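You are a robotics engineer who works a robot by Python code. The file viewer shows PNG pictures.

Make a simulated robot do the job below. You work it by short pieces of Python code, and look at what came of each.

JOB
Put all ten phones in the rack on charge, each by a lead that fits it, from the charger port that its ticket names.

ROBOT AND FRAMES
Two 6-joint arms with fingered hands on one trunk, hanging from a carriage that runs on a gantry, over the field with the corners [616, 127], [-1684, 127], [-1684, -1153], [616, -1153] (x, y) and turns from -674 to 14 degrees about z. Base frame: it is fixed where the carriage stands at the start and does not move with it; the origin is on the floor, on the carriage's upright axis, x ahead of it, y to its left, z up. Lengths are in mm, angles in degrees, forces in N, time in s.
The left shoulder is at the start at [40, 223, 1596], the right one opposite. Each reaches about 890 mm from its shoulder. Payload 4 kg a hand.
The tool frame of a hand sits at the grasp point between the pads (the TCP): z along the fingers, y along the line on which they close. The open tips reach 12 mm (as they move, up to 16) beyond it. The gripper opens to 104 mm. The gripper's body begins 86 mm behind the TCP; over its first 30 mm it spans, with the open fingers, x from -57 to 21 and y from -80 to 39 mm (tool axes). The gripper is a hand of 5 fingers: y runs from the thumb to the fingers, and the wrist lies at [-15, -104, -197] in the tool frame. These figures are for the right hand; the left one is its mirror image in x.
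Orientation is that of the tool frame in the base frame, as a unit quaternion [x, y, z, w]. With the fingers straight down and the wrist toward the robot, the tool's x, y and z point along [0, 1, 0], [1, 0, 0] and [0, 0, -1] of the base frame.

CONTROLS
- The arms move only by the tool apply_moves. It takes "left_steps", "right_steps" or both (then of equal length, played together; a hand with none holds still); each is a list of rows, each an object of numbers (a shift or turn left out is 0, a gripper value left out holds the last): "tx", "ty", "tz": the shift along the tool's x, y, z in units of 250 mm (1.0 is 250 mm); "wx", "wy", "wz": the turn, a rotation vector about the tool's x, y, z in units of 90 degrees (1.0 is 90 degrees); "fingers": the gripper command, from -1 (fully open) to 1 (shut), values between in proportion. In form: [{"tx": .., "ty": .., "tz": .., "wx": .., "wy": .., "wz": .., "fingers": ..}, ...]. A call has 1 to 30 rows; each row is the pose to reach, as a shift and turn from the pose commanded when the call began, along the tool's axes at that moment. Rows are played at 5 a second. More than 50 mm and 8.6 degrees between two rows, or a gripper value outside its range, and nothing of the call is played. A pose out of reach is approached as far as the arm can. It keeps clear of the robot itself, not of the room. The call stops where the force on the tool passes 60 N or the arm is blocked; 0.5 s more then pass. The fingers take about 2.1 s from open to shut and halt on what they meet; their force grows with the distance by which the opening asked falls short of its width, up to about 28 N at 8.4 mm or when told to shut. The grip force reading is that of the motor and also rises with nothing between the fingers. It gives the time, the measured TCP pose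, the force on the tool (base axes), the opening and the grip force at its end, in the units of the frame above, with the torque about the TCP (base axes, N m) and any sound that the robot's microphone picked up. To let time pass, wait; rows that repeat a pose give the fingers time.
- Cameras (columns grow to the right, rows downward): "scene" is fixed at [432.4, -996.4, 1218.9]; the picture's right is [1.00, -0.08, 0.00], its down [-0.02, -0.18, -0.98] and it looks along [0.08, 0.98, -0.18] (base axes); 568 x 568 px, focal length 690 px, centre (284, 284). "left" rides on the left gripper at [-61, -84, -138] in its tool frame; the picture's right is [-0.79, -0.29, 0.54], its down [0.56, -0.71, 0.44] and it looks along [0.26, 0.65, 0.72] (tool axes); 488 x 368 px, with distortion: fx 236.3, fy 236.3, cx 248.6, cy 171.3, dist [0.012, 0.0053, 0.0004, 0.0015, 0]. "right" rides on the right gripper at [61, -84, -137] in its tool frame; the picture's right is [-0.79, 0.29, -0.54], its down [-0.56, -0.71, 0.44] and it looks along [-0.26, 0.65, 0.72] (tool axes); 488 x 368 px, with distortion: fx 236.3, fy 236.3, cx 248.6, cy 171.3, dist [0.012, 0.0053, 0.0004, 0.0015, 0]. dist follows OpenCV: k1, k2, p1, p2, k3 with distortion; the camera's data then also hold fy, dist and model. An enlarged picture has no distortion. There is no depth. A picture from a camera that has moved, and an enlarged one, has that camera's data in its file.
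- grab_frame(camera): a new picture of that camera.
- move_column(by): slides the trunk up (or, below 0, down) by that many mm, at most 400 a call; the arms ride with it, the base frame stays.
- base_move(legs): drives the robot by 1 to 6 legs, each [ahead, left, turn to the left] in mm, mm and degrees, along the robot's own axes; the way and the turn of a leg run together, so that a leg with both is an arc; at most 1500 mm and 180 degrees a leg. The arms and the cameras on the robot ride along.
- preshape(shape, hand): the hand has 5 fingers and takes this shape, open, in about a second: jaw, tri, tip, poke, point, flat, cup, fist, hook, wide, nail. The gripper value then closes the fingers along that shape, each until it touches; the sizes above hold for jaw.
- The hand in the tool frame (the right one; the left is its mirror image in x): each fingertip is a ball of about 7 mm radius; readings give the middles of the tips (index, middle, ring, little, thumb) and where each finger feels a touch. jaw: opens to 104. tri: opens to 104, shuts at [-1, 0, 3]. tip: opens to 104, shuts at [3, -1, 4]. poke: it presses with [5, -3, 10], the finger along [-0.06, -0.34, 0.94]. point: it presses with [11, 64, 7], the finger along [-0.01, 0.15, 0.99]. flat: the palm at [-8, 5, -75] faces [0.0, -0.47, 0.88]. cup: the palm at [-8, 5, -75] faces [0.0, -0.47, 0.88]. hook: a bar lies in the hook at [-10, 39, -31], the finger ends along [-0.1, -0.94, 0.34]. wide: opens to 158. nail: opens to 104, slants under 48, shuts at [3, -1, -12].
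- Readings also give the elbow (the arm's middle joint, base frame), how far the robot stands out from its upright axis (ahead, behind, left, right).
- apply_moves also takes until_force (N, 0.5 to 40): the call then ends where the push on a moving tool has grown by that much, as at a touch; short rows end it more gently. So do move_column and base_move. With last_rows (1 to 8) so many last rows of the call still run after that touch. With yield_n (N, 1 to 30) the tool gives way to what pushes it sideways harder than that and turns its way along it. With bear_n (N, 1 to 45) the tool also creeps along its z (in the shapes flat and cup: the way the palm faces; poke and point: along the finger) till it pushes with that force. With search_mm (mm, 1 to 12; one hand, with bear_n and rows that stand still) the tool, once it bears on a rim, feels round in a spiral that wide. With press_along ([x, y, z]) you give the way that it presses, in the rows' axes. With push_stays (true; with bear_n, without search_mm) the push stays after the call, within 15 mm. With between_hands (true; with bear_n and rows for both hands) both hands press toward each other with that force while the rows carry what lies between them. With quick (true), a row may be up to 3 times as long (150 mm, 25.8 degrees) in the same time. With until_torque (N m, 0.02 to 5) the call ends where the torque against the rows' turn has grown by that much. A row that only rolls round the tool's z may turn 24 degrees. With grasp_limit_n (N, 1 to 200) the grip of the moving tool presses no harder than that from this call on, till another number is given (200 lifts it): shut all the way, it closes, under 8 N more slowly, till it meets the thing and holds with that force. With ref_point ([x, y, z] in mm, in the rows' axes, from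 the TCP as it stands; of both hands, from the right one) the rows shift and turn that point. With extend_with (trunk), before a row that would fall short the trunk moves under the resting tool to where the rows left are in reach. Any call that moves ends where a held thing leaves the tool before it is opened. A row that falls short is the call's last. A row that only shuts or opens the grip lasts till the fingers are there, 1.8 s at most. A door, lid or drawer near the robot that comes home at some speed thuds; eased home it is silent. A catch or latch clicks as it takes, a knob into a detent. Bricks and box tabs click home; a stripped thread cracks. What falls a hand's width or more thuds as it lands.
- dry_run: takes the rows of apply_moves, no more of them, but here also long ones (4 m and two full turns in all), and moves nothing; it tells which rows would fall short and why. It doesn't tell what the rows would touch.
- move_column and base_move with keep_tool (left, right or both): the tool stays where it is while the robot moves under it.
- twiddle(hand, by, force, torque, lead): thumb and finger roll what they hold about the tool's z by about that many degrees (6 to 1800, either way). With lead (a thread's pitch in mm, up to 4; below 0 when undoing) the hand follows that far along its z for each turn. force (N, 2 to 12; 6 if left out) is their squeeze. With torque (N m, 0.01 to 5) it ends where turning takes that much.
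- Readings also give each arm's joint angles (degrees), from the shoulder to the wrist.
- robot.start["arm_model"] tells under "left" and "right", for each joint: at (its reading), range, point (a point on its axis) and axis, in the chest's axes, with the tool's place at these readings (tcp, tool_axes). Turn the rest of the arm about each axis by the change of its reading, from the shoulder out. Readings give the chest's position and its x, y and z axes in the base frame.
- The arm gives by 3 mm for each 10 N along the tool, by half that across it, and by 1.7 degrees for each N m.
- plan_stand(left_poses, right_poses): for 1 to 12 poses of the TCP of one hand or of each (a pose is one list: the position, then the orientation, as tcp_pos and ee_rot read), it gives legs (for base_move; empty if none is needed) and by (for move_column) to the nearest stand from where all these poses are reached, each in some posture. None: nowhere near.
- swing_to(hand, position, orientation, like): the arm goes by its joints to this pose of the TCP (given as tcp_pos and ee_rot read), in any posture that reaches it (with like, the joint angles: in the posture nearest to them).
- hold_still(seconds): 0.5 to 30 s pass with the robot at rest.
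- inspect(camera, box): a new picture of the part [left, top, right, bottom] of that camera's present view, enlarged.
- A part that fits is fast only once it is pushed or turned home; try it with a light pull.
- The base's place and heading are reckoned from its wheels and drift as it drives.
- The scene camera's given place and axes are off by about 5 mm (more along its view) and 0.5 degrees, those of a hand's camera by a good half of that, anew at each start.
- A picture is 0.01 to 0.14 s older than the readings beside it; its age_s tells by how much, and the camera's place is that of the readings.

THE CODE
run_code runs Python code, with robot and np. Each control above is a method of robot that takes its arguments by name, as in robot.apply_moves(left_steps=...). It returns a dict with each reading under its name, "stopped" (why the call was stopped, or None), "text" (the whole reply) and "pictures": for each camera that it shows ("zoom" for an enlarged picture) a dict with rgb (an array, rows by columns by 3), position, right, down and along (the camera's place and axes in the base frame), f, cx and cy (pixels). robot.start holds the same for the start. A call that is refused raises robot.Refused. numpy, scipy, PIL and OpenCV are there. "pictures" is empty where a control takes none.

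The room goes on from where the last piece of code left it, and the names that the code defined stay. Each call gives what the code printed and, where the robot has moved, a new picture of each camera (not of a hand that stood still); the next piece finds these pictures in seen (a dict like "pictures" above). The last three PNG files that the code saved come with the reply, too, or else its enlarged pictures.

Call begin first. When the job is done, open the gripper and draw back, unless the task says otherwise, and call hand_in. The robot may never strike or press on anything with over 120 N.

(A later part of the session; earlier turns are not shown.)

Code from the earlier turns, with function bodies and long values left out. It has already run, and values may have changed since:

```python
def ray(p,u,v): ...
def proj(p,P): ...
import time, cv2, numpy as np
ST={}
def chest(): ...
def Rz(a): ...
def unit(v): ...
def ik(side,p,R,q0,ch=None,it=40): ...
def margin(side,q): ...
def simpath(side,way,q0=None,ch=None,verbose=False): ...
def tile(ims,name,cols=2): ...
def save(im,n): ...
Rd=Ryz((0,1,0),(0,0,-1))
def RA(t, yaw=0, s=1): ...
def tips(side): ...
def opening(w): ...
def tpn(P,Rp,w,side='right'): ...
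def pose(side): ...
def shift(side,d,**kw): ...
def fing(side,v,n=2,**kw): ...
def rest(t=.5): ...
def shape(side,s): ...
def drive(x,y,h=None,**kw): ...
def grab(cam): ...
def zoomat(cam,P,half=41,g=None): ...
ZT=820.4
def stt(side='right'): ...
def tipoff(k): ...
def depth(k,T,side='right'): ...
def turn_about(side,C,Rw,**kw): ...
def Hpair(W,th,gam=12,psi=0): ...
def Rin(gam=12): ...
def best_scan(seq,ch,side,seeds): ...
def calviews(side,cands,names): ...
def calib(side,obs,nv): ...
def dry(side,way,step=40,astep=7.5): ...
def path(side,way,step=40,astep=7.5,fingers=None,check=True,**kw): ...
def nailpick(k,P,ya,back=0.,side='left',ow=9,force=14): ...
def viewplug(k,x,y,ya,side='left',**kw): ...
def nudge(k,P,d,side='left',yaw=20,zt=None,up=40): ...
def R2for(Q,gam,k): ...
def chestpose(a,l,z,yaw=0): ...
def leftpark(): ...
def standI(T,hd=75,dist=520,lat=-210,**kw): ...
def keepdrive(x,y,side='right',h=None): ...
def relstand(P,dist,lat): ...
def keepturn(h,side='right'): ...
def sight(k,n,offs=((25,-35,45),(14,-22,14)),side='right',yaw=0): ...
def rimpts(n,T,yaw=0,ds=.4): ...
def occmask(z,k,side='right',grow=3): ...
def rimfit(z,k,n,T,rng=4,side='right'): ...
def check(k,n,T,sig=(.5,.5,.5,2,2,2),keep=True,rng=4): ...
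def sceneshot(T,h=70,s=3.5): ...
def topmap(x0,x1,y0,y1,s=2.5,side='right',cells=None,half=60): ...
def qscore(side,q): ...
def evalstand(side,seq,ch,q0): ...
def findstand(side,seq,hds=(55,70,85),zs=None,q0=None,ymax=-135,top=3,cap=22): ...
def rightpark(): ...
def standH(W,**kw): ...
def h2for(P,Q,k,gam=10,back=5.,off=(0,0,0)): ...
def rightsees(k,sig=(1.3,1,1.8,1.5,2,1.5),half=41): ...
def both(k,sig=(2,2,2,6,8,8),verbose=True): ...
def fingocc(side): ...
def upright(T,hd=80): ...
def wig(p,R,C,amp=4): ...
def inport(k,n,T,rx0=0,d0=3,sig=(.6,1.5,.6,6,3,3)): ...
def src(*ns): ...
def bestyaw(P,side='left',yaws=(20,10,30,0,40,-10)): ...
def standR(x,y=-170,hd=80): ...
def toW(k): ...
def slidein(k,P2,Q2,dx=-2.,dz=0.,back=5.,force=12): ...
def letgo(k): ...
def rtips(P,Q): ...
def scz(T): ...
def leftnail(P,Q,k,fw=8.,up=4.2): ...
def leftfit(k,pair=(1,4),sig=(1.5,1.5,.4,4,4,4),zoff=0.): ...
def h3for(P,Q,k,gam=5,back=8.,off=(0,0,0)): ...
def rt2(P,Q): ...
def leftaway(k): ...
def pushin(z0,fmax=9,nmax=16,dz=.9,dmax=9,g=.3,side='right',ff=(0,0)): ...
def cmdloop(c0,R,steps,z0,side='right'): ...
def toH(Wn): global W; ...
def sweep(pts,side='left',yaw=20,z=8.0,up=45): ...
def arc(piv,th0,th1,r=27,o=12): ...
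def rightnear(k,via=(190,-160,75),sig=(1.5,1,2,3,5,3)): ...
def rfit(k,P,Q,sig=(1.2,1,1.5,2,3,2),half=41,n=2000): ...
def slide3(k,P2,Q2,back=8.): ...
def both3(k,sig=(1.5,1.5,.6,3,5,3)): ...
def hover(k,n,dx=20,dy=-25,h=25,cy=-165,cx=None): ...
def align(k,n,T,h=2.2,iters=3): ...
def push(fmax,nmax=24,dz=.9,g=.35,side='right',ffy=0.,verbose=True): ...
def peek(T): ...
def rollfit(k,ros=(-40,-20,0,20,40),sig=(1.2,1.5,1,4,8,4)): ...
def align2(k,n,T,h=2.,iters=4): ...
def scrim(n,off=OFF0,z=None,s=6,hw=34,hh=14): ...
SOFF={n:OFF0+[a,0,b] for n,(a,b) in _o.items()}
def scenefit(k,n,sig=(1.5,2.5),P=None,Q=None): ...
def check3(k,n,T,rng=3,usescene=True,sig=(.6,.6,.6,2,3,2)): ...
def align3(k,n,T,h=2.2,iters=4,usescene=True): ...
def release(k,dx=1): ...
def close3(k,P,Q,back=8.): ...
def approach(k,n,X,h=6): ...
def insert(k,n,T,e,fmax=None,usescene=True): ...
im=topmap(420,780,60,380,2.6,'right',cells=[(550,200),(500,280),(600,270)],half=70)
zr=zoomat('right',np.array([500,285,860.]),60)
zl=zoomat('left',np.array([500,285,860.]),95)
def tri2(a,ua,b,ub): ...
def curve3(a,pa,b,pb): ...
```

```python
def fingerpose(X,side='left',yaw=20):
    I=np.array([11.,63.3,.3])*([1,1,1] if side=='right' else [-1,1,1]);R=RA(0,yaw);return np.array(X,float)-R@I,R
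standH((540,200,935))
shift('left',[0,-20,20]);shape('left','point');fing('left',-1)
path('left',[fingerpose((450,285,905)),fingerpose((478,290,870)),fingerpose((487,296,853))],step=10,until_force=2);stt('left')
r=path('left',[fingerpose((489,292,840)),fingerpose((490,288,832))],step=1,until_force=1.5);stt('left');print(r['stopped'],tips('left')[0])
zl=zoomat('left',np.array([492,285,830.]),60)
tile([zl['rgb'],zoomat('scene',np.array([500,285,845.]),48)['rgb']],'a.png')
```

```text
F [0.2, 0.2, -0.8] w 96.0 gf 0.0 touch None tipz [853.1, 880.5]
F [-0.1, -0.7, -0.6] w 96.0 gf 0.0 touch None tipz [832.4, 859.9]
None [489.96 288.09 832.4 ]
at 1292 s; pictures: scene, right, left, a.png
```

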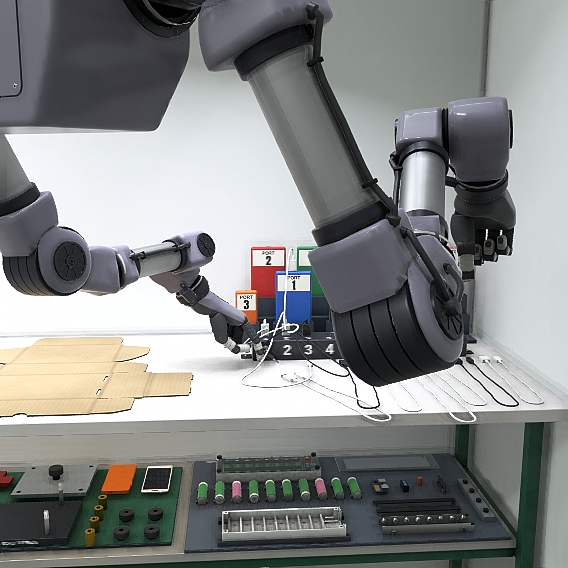

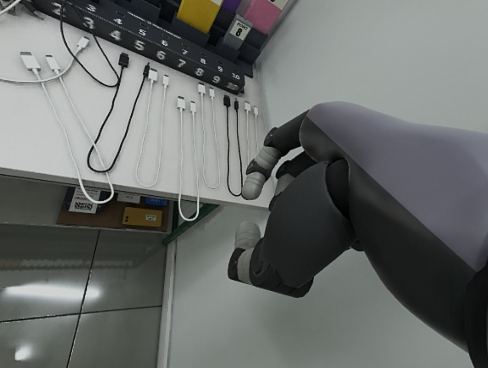

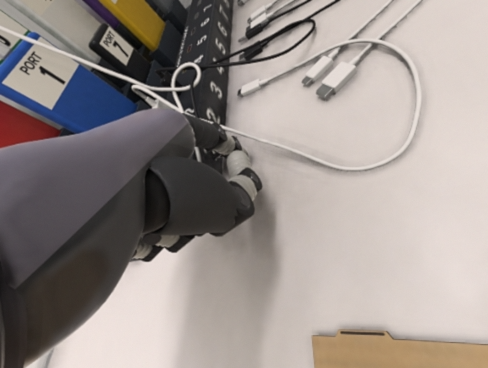

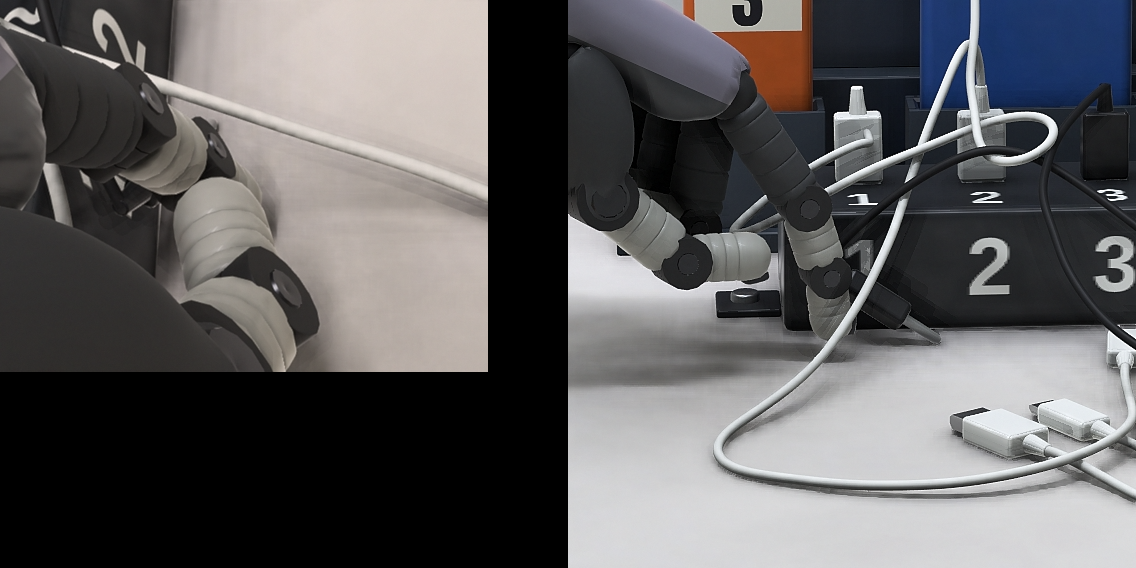

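```python
path('left',[fingerpose((470,280,836)),fingerpose((440,260,880))],step=10)
leftpark();standR(620)
path('right',[(np.array([690,170,1000.]),Rd)]);rest()
im=topmap(460,720,100,360,3.2,'right',cells=[(520,300),(620,240)],half=60)
save(im,'a.png');save(zoomat('scene',np.array([560,270,855]),48)['rgb'],'b.png')
```

```text
at 1305 s; pictures: scene, right, left, a.png, b.png
```

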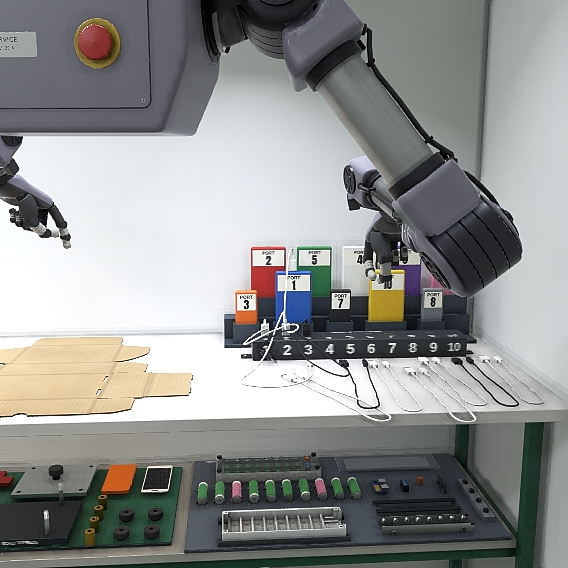

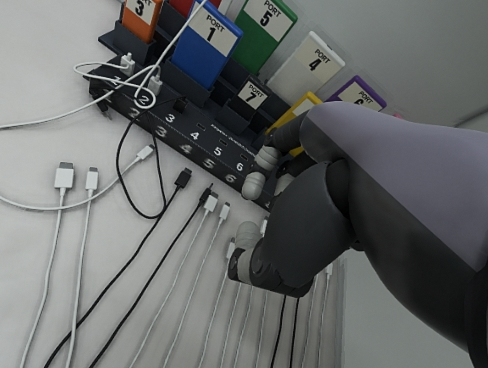

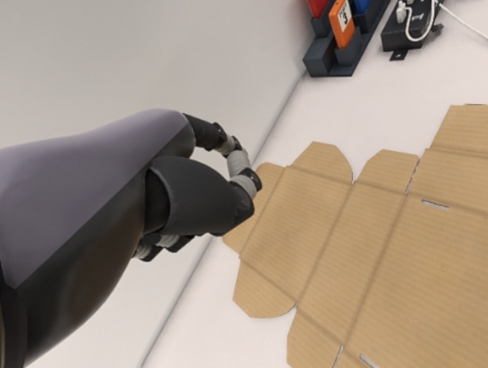

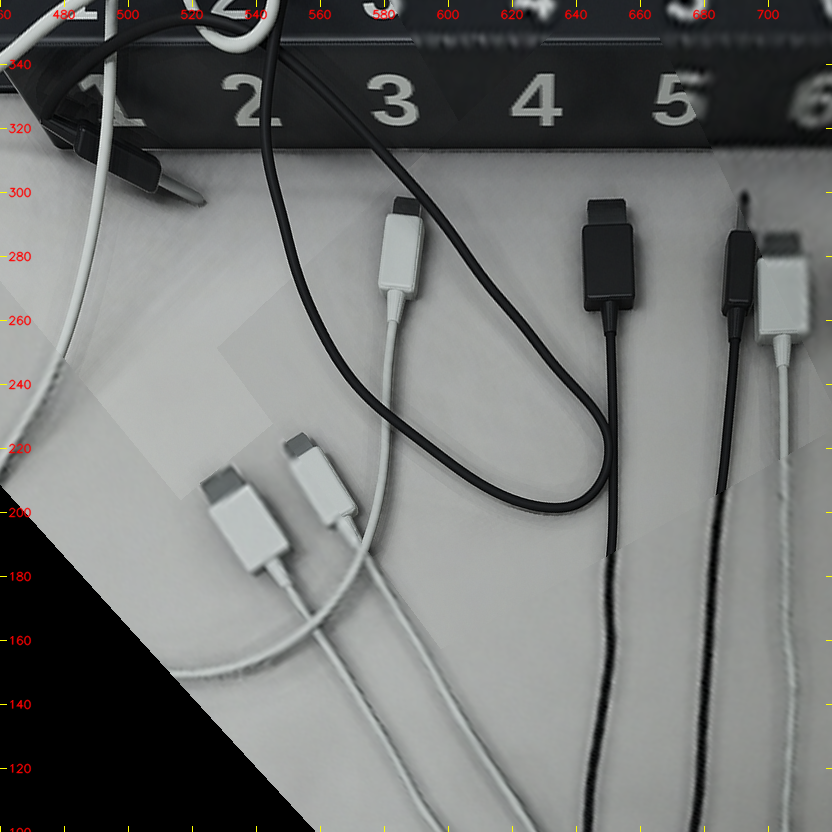

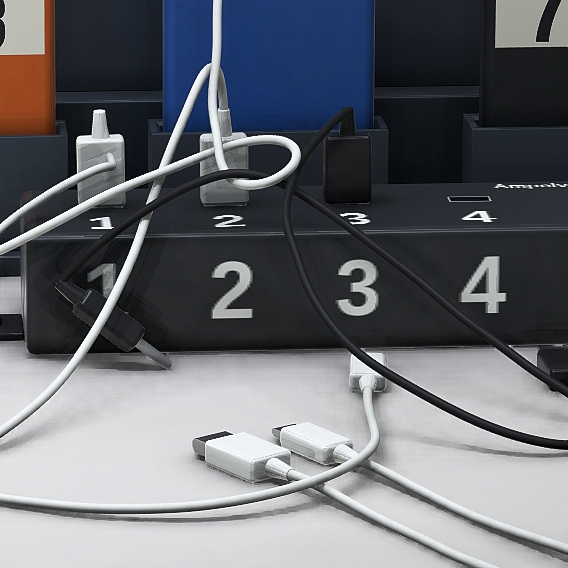

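```python
shape('right','point');fing('right',-1)
fp_=lambda X:fingerpose(X,'right',90)
path('right',[fp_((628,222,880)),fp_((628,222,ZT+16))])
path('right',[fp_((628,222,ZT+7.3))],step=1.5,until_force=1.5);stt('right')
r=path('right',[fp_((630,190,ZT+7.3)),fp_((630,140,ZT+7.3))],step=4,until_force=3);stt('right');print(r['stopped'])
tile([zoomat('scene',np.array([570,250,855]),60)['rgb'],zoomat('right',np.array([540,300,860]),70)['rgb']],'a.png')
```

```text
F [0.0, 0.9, 0.1] w 0.3 gf 0.1 touch None tipz [827.9, 854.9]
F [0.7, 0.0, 0.0] w 96.1 gf 0.1 touch None tipz [827.3, 855.2]
stopped in row 22 (right hand): the force on the tool changed by as much as was asked; the commanded pose now lies on the row's line, as far along as the tool got
at 1318 s; pictures: scene, right, a.png
```

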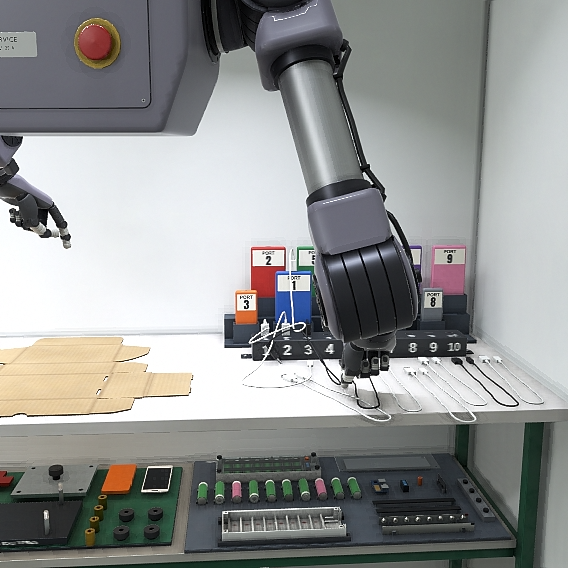

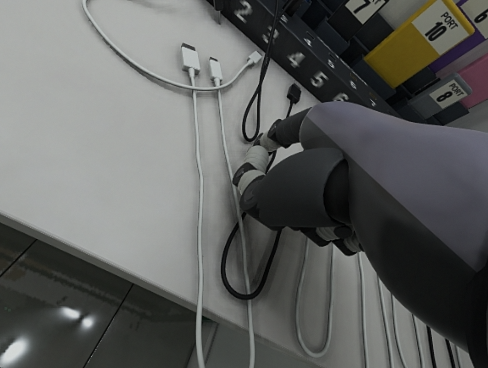

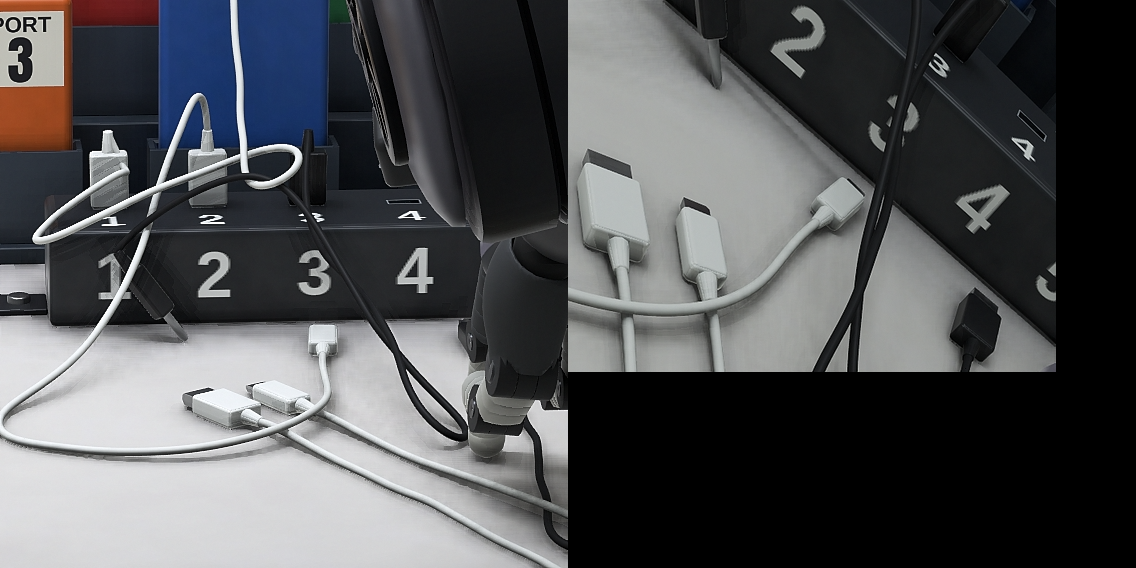

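```python
shift('right',[0,0,70])
standR(540)
path('right',[fp_((455,255,900)),fp_((455,255,ZT+16))])
path('right',[fp_((455,255,ZT+8.5))],step=1.5,until_force=1.5)
r=path('right',[fp_((510,258,ZT+8.5)),fp_((562,255,ZT+8.5))],step=5,until_force=2.5);stt('right');print(r['stopped'])
r=path('right',[fp_((540,262,ZT+8.5))],step=5,until_force=2.5)
tile([zoomat('scene',np.array([520,270,855]),60)['rgb'],zoomat('right',np.array([505,295,840]),80)['rgb']],'a.png')
```

```text
F [0.6, -0.2, 0.0] w 96.1 gf 0.2 touch None tipz [829.4, 856.6]
None
at 1333 s; pictures: scene, right, left, a.png
```

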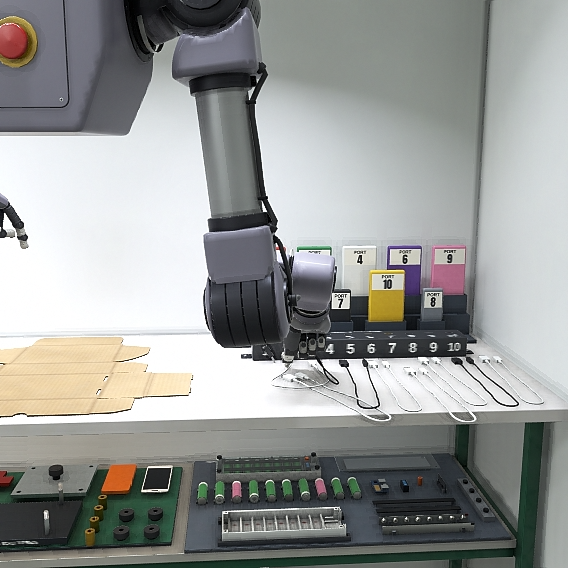

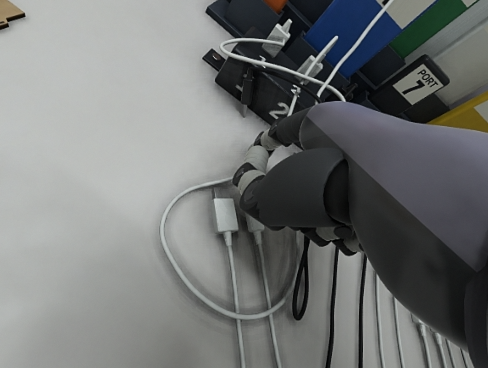

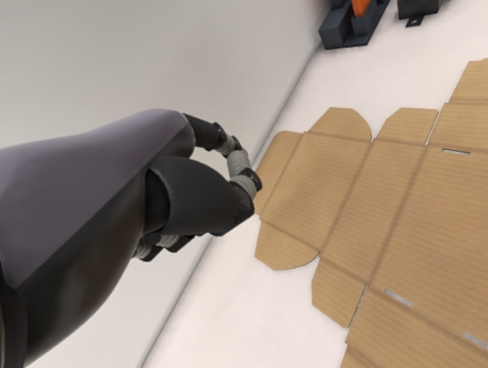

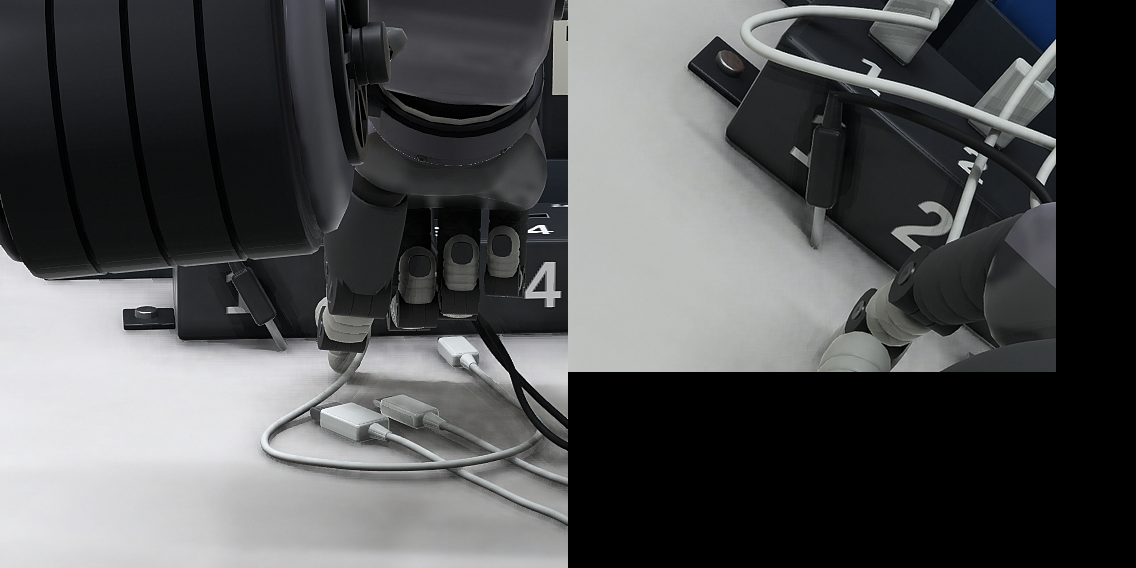

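```python
r=path('right',[fp_((538,285,ZT+8.5)),fp_((534,299,ZT+8.5)),fp_((480,299,ZT+8.5)),fp_((450,302,ZT+8.5)),fp_((425,305,ZT+8.5))],step=4,until_force=2.5);stt('right');print(r['stopped'],tips('right')[0])
shift('right',[15,-10,0],step=5);shift('right',[20,-50,70])
im=topmap(350,620,150,380,3,'right',cells=[(440,300)],half=70);save(im,'a.png')
```

```text
Traceback (most recent call last):
  File "code180", line 1, in <module>
    r=path('right',[fp_((538,285,ZT+8.5)),fp_((534,299,ZT+8.5)),fp_((480,299,ZT+8.5)),fp_((450,302,ZT+8.5)),fp_((425,305,ZT+8.5))],step=4,until_force=2.5);stt('right');print(r['stopped'],tips('right')[0])
  File "code61", line 6, in path
    if 'every row is in reach' not in r['text']: raise RuntimeError('dry: '+r['text'].split('\n')[0][:200])
                                                 ^^^^^^^^^^^^^^^^^^^^^^^^^^^^^^^^^^^^^^^^^^^^^^^^^^^^^^^^^^
RuntimeError: dry: right hand would fall short: row 6 (row 6: the arm would meet the robot's body; short by 15.0 mm and 0.0 degrees; the last pose is in reach with the trunk moved by 50.0 mm; with extend_with the robot
at 1335 s; pictures: scene
```

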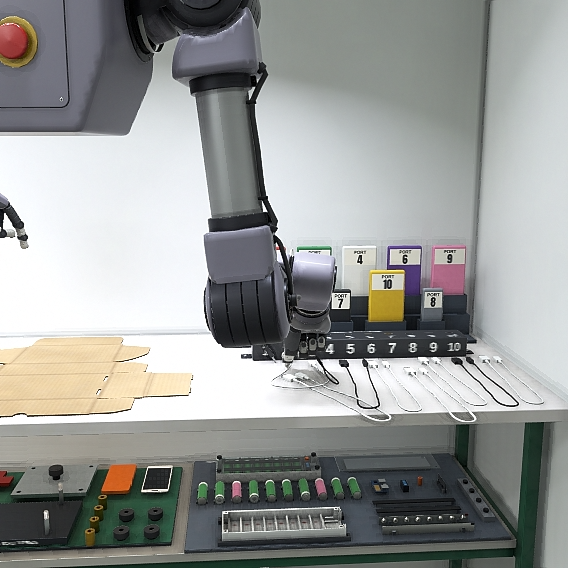

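```python
shift('right',[0,0,7]);keepdrive(135,-175)
path('right',[fp_((539,270,ZT+9))],step=3,until_force=2)
r=path('right',[fp_((538,285,ZT+8.5)),fp_((534,299,ZT+8.5)),fp_((480,299,ZT+8.5)),fp_((450,302,ZT+8.5)),fp_((425,305,ZT+8.5))],step=4,until_force=2.5);stt('right');print(r['stopped'],tips('right')[0])
shift('right',[15,-10,0],step=5);shift('right',[20,-50,70])
im=topmap(350,620,150,380,3,'right',cells=[(440,300)],half=70);save(im,'a.png')
```

```text
F [0.2, -0.1, 0.3] w 96.1 gf 0.0 touch None tipz [828.9, 856.5]
None [423.97 304.02 828.93]
at 1353 s; pictures: scene, right, left, a.png
```

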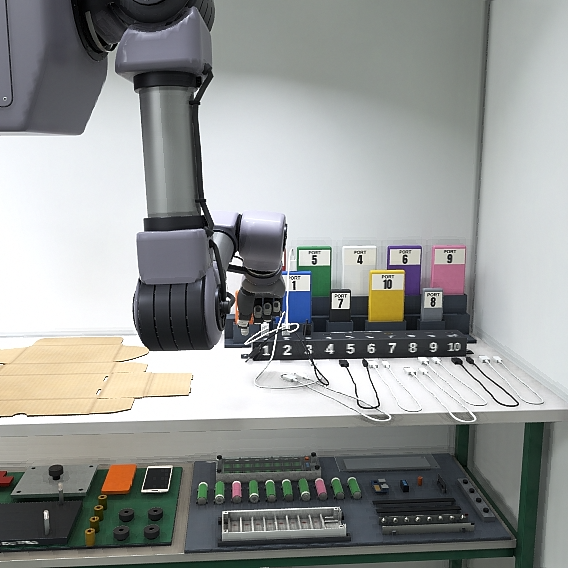

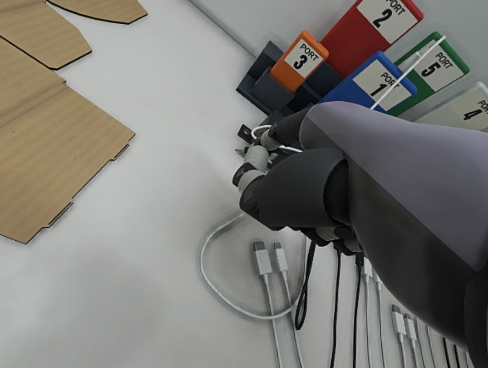

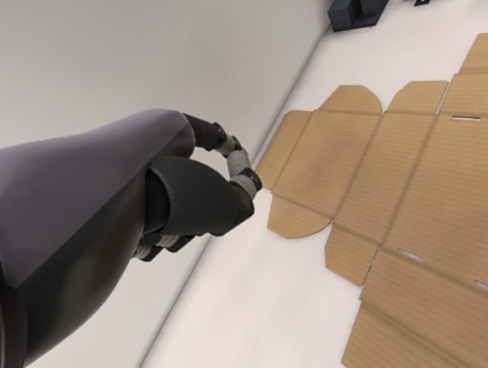

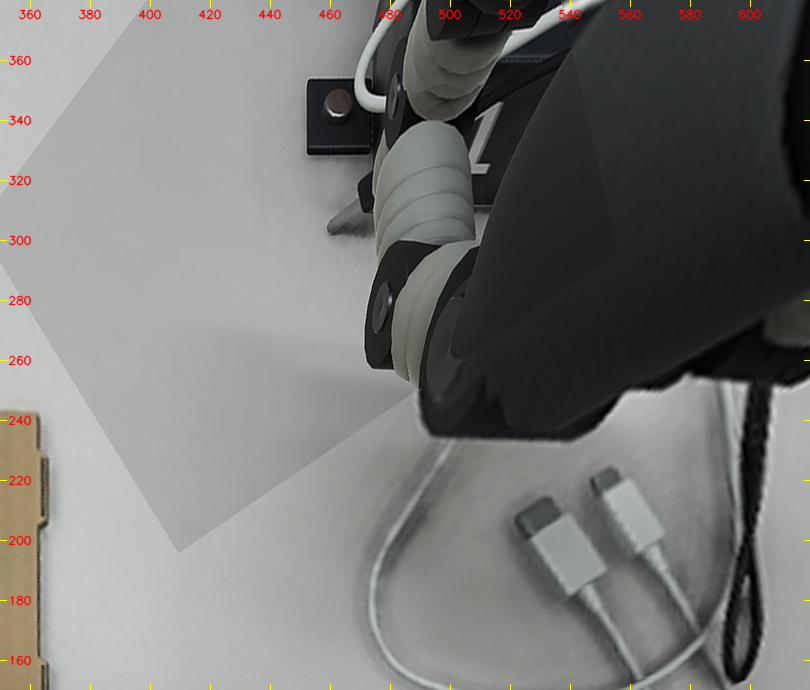

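```python
path('right',[fp_((560,240,930))]);rest()
zr=zoomat('right',np.array([478,303,835.]),45)
rightpark()
seq=[tpn((440,280,900),RA(0,100),4,'left'),tpn((466,303,ZT+7),RA(0,100),4,'left'),tpn((400,290,ZT+7),RA(0,100),4,'left')]
print(findstand('left',seq,hds=(55,65,75,85),top=6))
zs=zoomat('scene',np.array([478,303,835.]),48);zs=dict(zs);zs['position']=np.array(zs['position'])-SOFF['p1']
tile([zr['rgb'],cv2.resize(zs['rgb'][184:384,184:384],None,fx=2,fy=2,interpolation=cv2.INTER_CUBIC)],'a.png')
```

```text
[(12.9, 27, 489, -360, 55, 1388), (12.9, 26, 460, -401, 55, 1388), (12.7, 27, 518, -319, 55, 1388), (12.6, 21, 525, -360, 65, 1388), (12.6, 21, 411, -366, 55, 1388), (12.5, 28, 546, -278, 55, 1388)]
at 1356 s; pictures: scene, right, a.png
```

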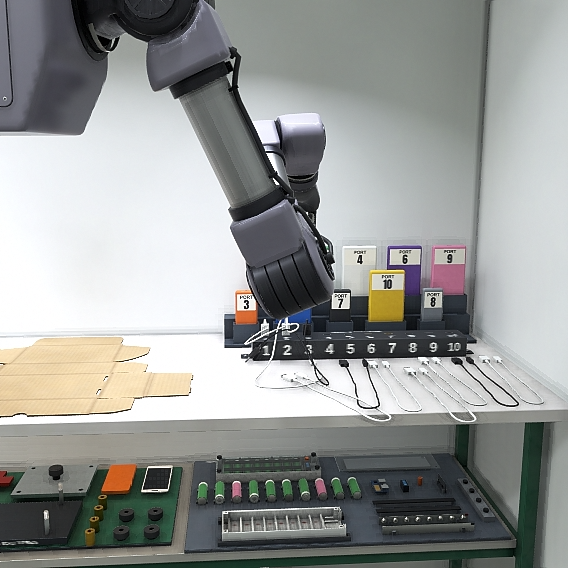

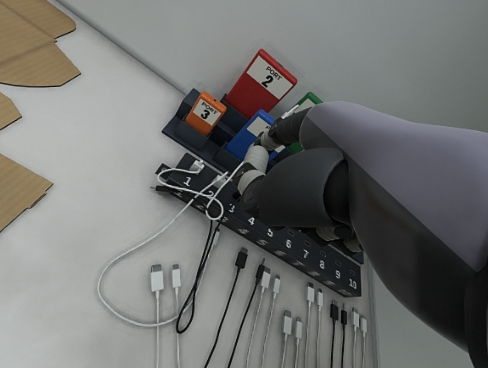

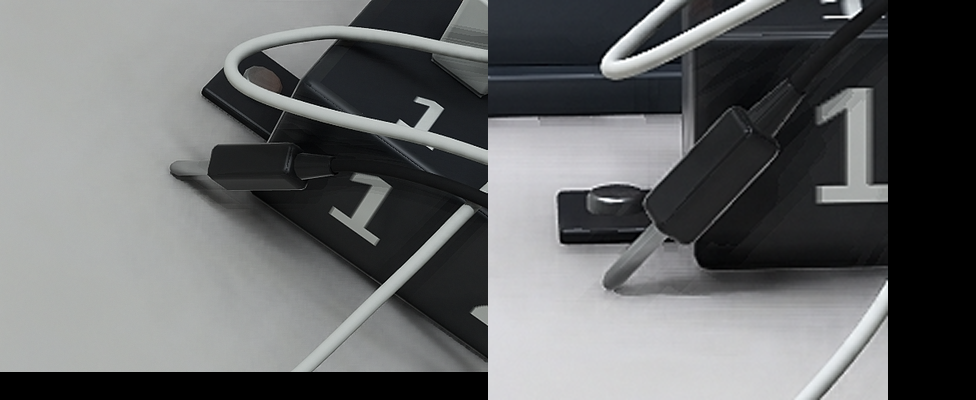

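```python
a=tri2(zr,(172,168),zs,(244,327.5));b=tri2(zr,(212,167),zs,(268.5,299));c_=tri2(zr,(297,167),zs,(321,245));print(a,b,c_)
def rightpark2(): path('right',[chestpose(440,-200,chest()[0][2]-330,15)])
rightpark2();drive(420,-366,55)
shape('left','nail');fing('left',opening(16))
path('left',[tpn((420,300,930),RA(0,100),4,'left'),tpn((432,318,ZT+50),RA(0,100),4,'left')]);rest()
zl=zoomat('left',b[0],45);save(zl['rgb'],'a.png');print(proj(zl,a[0]),proj(zl,b[0]),proj(zl,c_[0]))
```

```text
(array([460.7, 308.1, 819.9]), np.float64(0.7)) (array([468.9, 306.6, 830. ]), np.float64(0.8)) (array([485.9, 303.9, 848.9]), np.float64(0.0))
Traceback (most recent call last):
  File "code183", line 3, in <module>
    rightpark2();drive(420,-366,55)
    ~~~~~~~~~~^^
  File "code183", line 2, in rightpark2
    def rightpark2(): path('right',[chestpose(440,-200,chest()[0][2]-330,15)])
                      ~~~~^^^^^^^^^^^^^^^^^^^^^^^^^^^^^^^^^^^^^^^^^^^^^^^^^^^^
  File "code61", line 6, in path
    if 'every row is in reach' not in r['text']: raise RuntimeError('dry: '+r['text'].split('\n')[0][:200])
                                                 ^^^^^^^^^^^^^^^^^^^^^^^^^^^^^^^^^^^^^^^^^^^^^^^^^^^^^^^^^^
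RuntimeError: dry: right hand would fall short: row 4 (row 4: the arm would meet the robot's body; short by 12.0 mm and 1.0 degrees; the last pose is in reach with the trunk moved by -100.0 mm; with extend_with the robo
at 1356 s; pictures: scene
```

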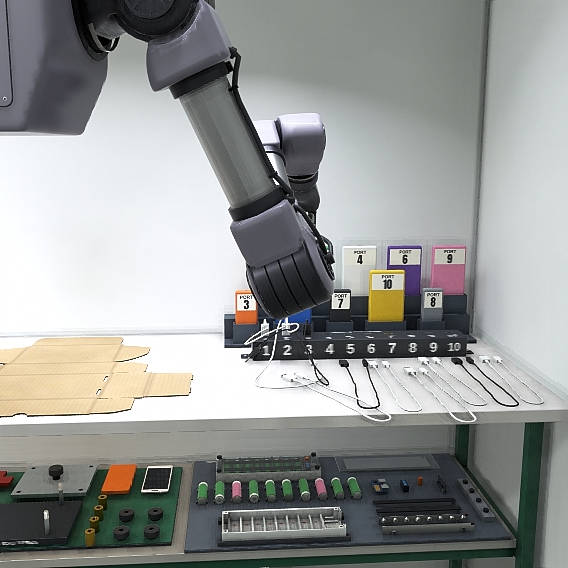

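```python
cp,cR=chest();q0=np.array(ST['right_joint angles']);print(q0);out=[]
for a_ in(300,350,400,450,500):
  for l in(-160,-200,-240,-280):
    for z_ in(1000,1050,1120):
      for yw in(0,20,40,60):
        p,R=chestpose(a_,l,z_,yw);q,e,P=ik('right',p,R,q0)
        if e<1 and q[1]>-7 and margin('right',q)>8:
            L=(np.r_[P,[p]]-cp)@cR@Rz(55).T;out.append((round(L[:,0].max()),a_,l,z_,yw,np.round(q).tolist()))
out.sort();print(*out[:8],sep='\n')
p,R=pose('right');q,e,P=ik('right',p,R,q0);print(((np.r_[P,[p]]-cp)@cR@Rz(55).T).round())
```

```text
[  1.8  23.8   0.  129.3  25.1 -90.3   7.1]
(417, 400, -200, 1000, 40, [-2.0, -1.0, 0.0, 132.0, 22.0, -99.0, -31.0])
(426, 400, -240, 1000, 20, [-6.0, 2.0, 0.0, 133.0, 13.0, -92.0, -14.0])
(446, 450, -200, 1000, 40, [6.0, -1.0, 0.0, 123.0, 22.0, -98.0, -31.0])
(446, 450, -200, 1050, 40, [10.0, -1.0, 0.0, 128.0, 23.0, -107.0, -27.0])
(447, 450, -160, 1000, 60, [10.0, -5.0, 0.0, 118.0, 28.0, -106.0, -47.0])
(450, 400, -240, 1000, 40, [-4.0, 14.0, 0.0, 132.0, 34.0, -92.0, -23.0])
(451, 400, -200, 1000, 60, [1.0, 8.0, 0.0, 128.0, 40.0, -104.0, -40.0])
(455, 450, -240, 1000, 20, [2.0, 2.0, 0.0, 125.0, 13.0, -91.0, -15.0])
[[ 148.  -55.   -0.]
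 [ 206.  -95.   -0.]
 [ 343. -143. -314.]
 [ 384.  -56. -275.]
 [ 489.   84. -143.]
 [ 503.  114. -187.]
 [ 520.  185. -341.]]
at 1356 s; pictures: none, as the robot has not moved
```

```python
def rightpark2(): path('right',[chestpose(410,-205,1010,42)])
rightpark2();drive(420,-366,55)
shape('left','nail');fing('left',opening(16))
path('left',[tpn((400,300,940),RA(0,100),4,'left'),tpn((430,318,ZT+50),RA(0,100),4,'left')]);rest()
zl=zoomat('left',b[0],45);save(zl['rgb'],'a.png');print(proj(zl,a[0]),proj(zl,b[0]),proj(zl,c_[0]))
```

```text
[207.2  192.98] [244.02 188.04] [347.18 176.07]
at 1369 s; pictures: scene, right, left, a.png
```

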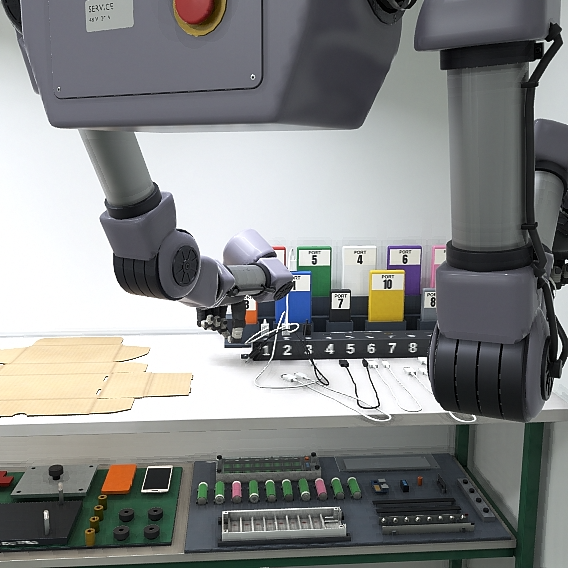

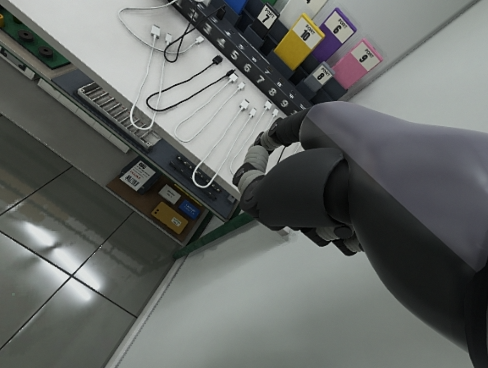

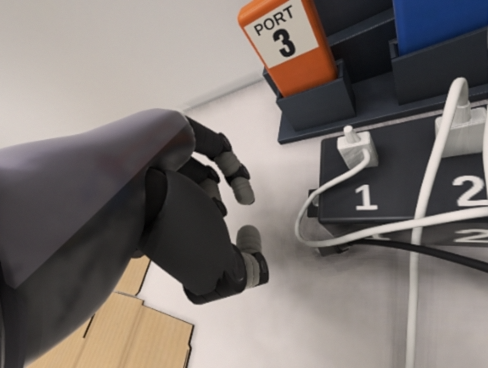

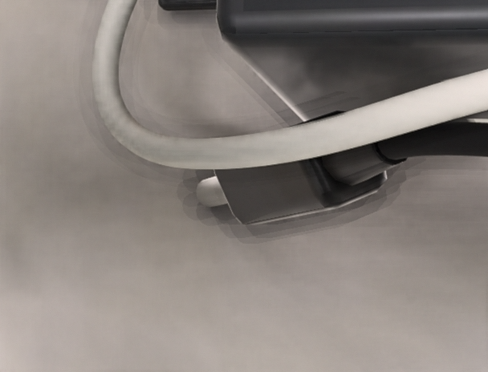

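```python
Rp=RA(0,88);f_=lambda x,y,z:tpn((x,y,z),Rp,4,'left')
fing('left',opening(13))
path('left',[f_(432,308,ZT+20)]);path('left',[f_(432,308,ZT+8.5)],step=1.5,until_force=2)
r=path('left',[f_(465.5,307.3,ZT+8.5)],step=2.5,until_force=2);stt('left');print(r['stopped'],tips('left'))
fing('left',1,n=4,grasp_limit_n=10);stt('left');print(tips('left'))
zl=zoomat('left',b[0],45);i1=zl['rgb']
r=path('left',[f_(440,303,ZT+9.5),f_(400,296,ZT+9)],step=3,until_force=3);stt('left');print(r['stopped'])
tile([i1,zoomat('left',np.array([420,300,825]),80)['rgb']],'a.png')
```

```text
F [-0.2, 0.2, -0.2] w 13.5 gf 0.0 touch None tipz [829.3, 828.9]
None (array([464.23, 322.  , 829.32]), array([467.49, 293.48, 828.93]))
F [0.2, -0.4, 0.2] w 0.2 gf 10.1 touch None tipz [829.6, 830.9]
(array([466.39, 310.89, 829.6 ]), array([462.87, 301.34, 830.86]))
F [-0.4, 0.7, -0.6] w 0.2 gf 9.9 touch None tipz [830.1, 831.4]
None
at 1383 s; pictures: scene, left, a.png
```

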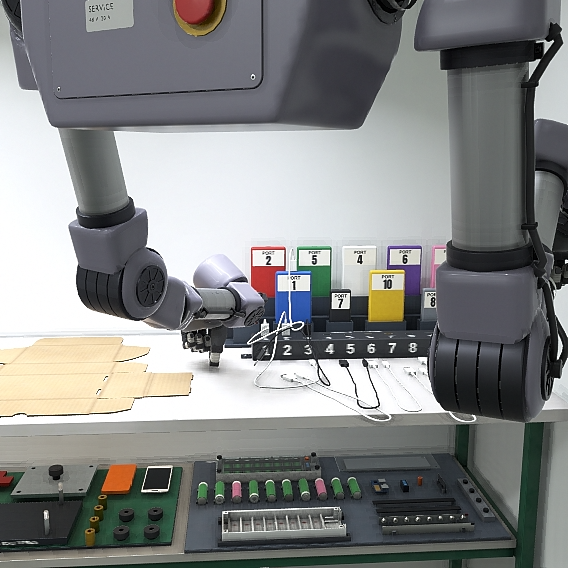

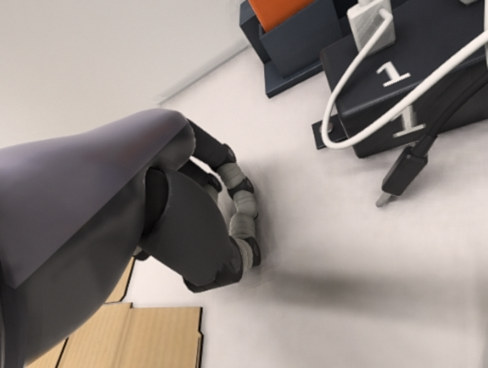

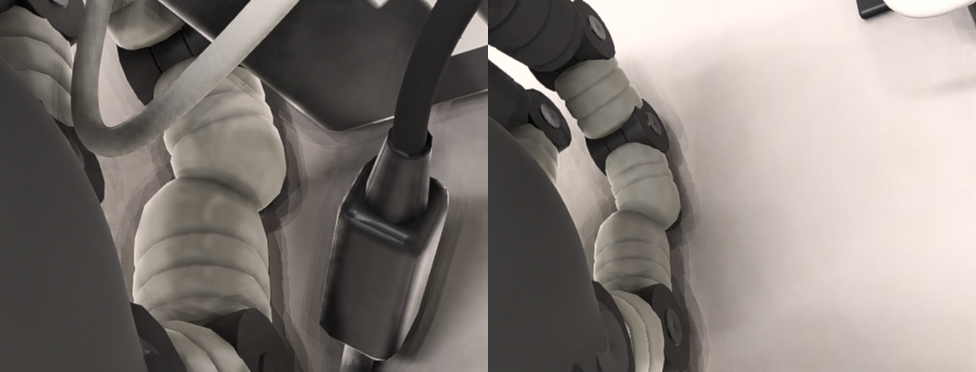

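```python
fing('left',opening(20));path('left',[f_(430,290,ZT+45)]);rest()
C0=np.array([480,292,835.])
zl=zoomat('left',C0,55)
def scz(C,n='p1'):
    zs=dict(zoomat('scene',C,48));zs['position']=np.array(zs['position'])-SOFF[n];return zs
zs=scz(C0)
tile([zl['rgb'],cv2.resize(zs['rgb'][184:384,184:384],None,fx=2,fy=2,interpolation=cv2.INTER_CUBIC)],'a.png')
```

```text
at 1386 s; pictures: scene, left, a.png
```

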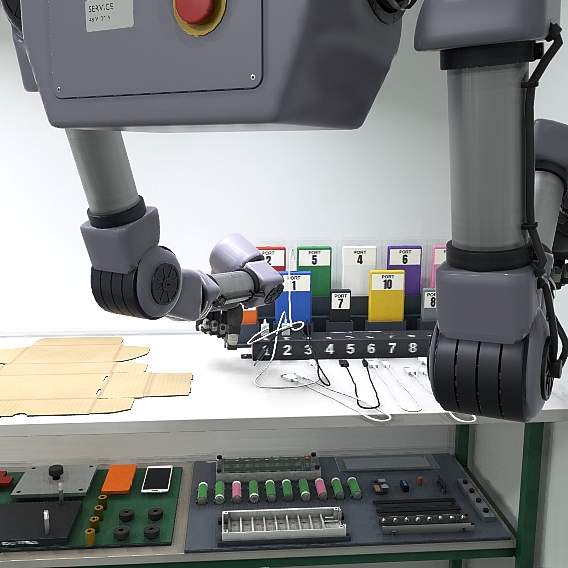

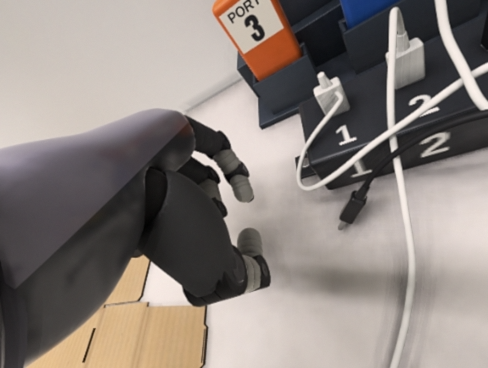

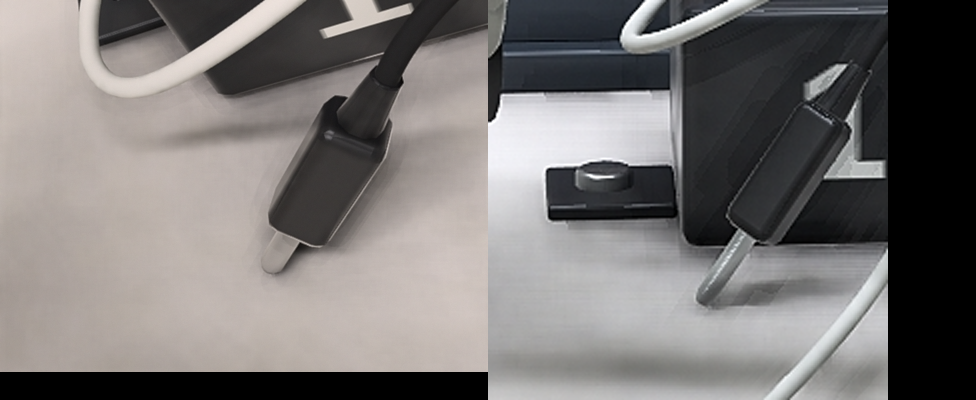

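```python
a=tri2(zl,(271,268),zs,(292,334.5));c_=tri2(zl,(388,80),zs,(369.5,218));print(a,c_)
d=unit(a[0]-c_[0]);print(d,np.linalg.norm(a[0]-c_[0]),np.degrees(np.arctan2(d[1],d[0]))%360)
Bc=a[0]-d*(14+11.65-1);print(Bc)
for yw in(100,115,130):
    w=[tpn(Bc+[-25,-10,0],RA(0,yw),8.5,'left'),tpn(Bc,RA(0,yw),8.5,'left')];s=simpath('left',w);print(yw,s['q'],s['err'],dry('left',w)['text'][:60])
```

```text
(array([477.5, 284.4, 820.4]), np.float64(0.5)) (array([503.4, 291. , 857.3]), np.float64(0.6))
[-0.57 -0.14 -0.81] 45.562923523408784 194.29620438602956
[491.51 287.97 840.36]
100 [ 23.  -5.   0.  53. -45. -62.  79.] 0.0 every row is in reach
left fingertips at the last pose, as n
115 [ 29.  -6.   0.  43. -47. -70.  95.] 0.0 every row is in reach
left fingertips at the last pose, as n
130 [ 37.  -6.   0.  29. -46. -76. 111.] 0.1 every row is in reach
left fingertips at the last pose, as n
at 1386 s; pictures: scene
```

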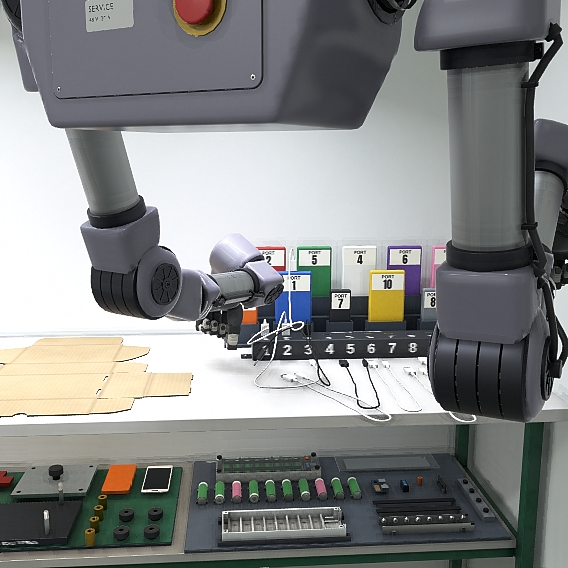

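```python
G=a[0]-d*20;print(G);Rp=RA(0,122);f_=lambda X:tpn(X,Rp,8.5,'left')
fing('left',opening(21))
path('left',[f_(G+[-38,-16,25]),f_(G+[-34,-12,0])]);rest()
r=path('left',[f_(G)],step=2.5,until_force=2);stt('left');print(r['stopped'],tips('left'))
zl=zoomat('left',G,50);i1=zl['rgb'].copy();cv2.drawMarker(i1,tuple(int(v) for v in proj(zl,G)),(255,0,0),0,12,1)
tile([i1,cv2.resize(scz(G)['rgb'][184:384,184:384],None,fx=2,fy=2,interpolation=cv2.INTER_CUBIC)],'a.png')
```

```text
[488.87 287.3  836.6 ]
F [0.2, -1.2, 0.1] w 19.4 gf 0.1 touch None tipz [836.2, 836.2]
None (array([477.49, 301.53, 836.18]), array([499.54, 274.03, 836.18]))
at 1392 s; pictures: scene, left, a.png
```

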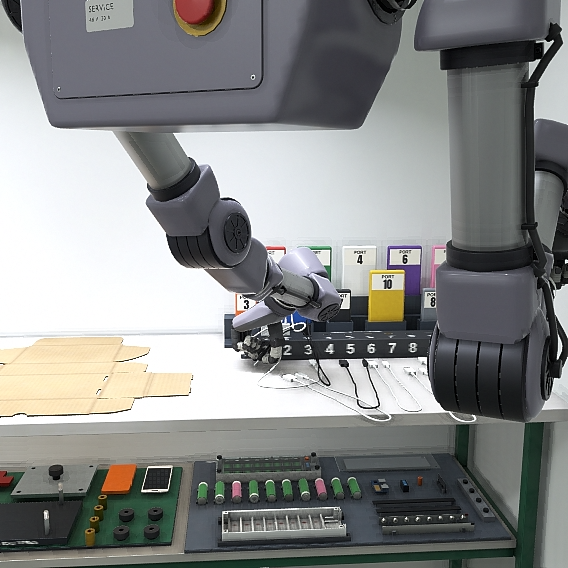

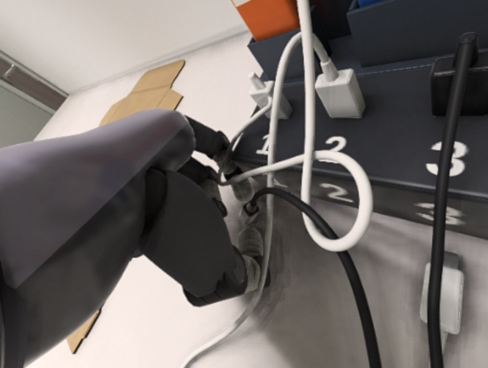

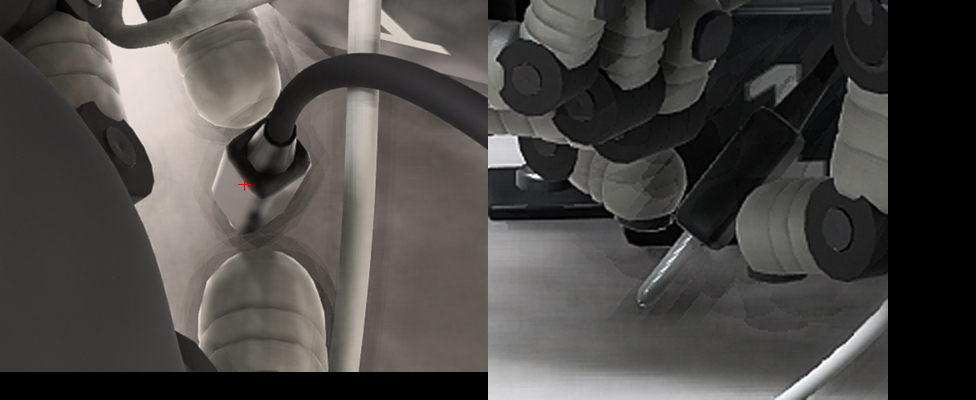

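```python
path('left',[f_(G+[1.5,1,0])],step=2)
fing('left',1,n=5,grasp_limit_n=9);stt('left');i,t=tips('left');print(np.linalg.norm(i-t))
assert np.linalg.norm(i-t)>15
r=path('left',[f_(G+[-15,-12,8]),f_(G+[-45,-45,25])],step=5,until_force=3);stt('left');print(r['stopped'])
z1=zoomat('left',np.mean(tips('left'),0),60)['rgb']
g_=lambda X,yw:tpn(X,RA(0,yw),8.5,'left')
path('left',[g_((425,190,865),70),g_((420,200,862),30),g_((420,250,850),15)],step=12,astep=5);stt('left')
z2=zoomat('left',np.mean(tips('left'),0),60)['rgb']
tile([z1,z2],'a.png')
```

```text
F [-3.4, 0.1, 0.5] w 8.5 gf 8.7 touch i---t tipz [836.8, 839.1]
20.435752983435652
F [0.7, -0.5, -0.5] w 7.6 gf 3.9 touch i---t tipz [862.0, 862.5]
None
F [-0.3, 0.8, -0.4] w 7.6 gf 3.7 touch i---t tipz [849.4, 850.0]
at 1404 s; pictures: scene, left, a.png
```

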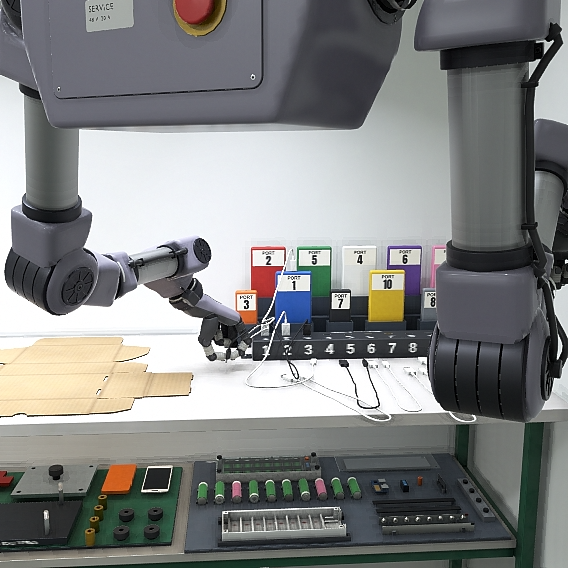

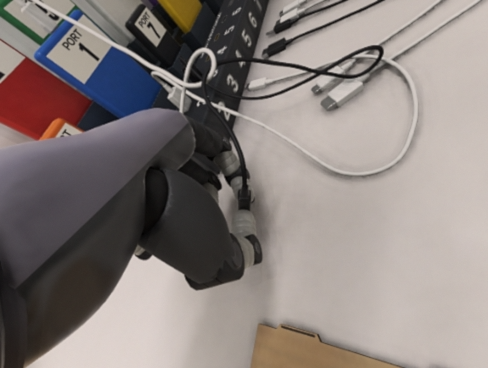

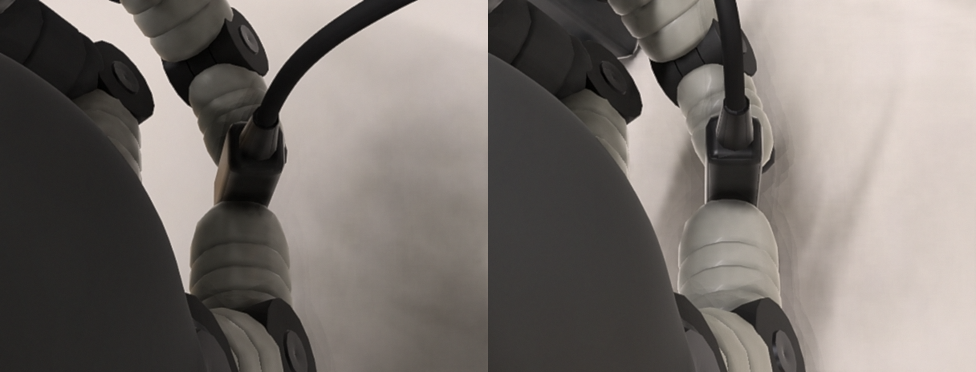

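```python
path('left',[g_((425,130,850),15),g_((440,95,848),15)],step=12);stt('left')
i1=grab('left')['rgb']
path('left',[g_((420,150,846),12),g_((418,215,846),10)],step=10)
r=path('left',[g_((418,215,839),10),g_((419,209,833),10),g_((420,203,828.5),10)],step=1.5,until_force=3);stt('left');print(r['stopped'])
tile([i1,zoomat('left',np.mean(tips('left'),0),60)['rgb']],'a.png')
```

```text
F [0.5, 0.9, 0.7] w 7.6 gf 4.1 touch i---t tipz [848.5, 849.1]
F [0.1, 0.1, 0.8] w 7.7 gf 3.9 touch i---t tipz [829.2, 829.9]
None
at 1414 s; pictures: scene, left, a.png
```

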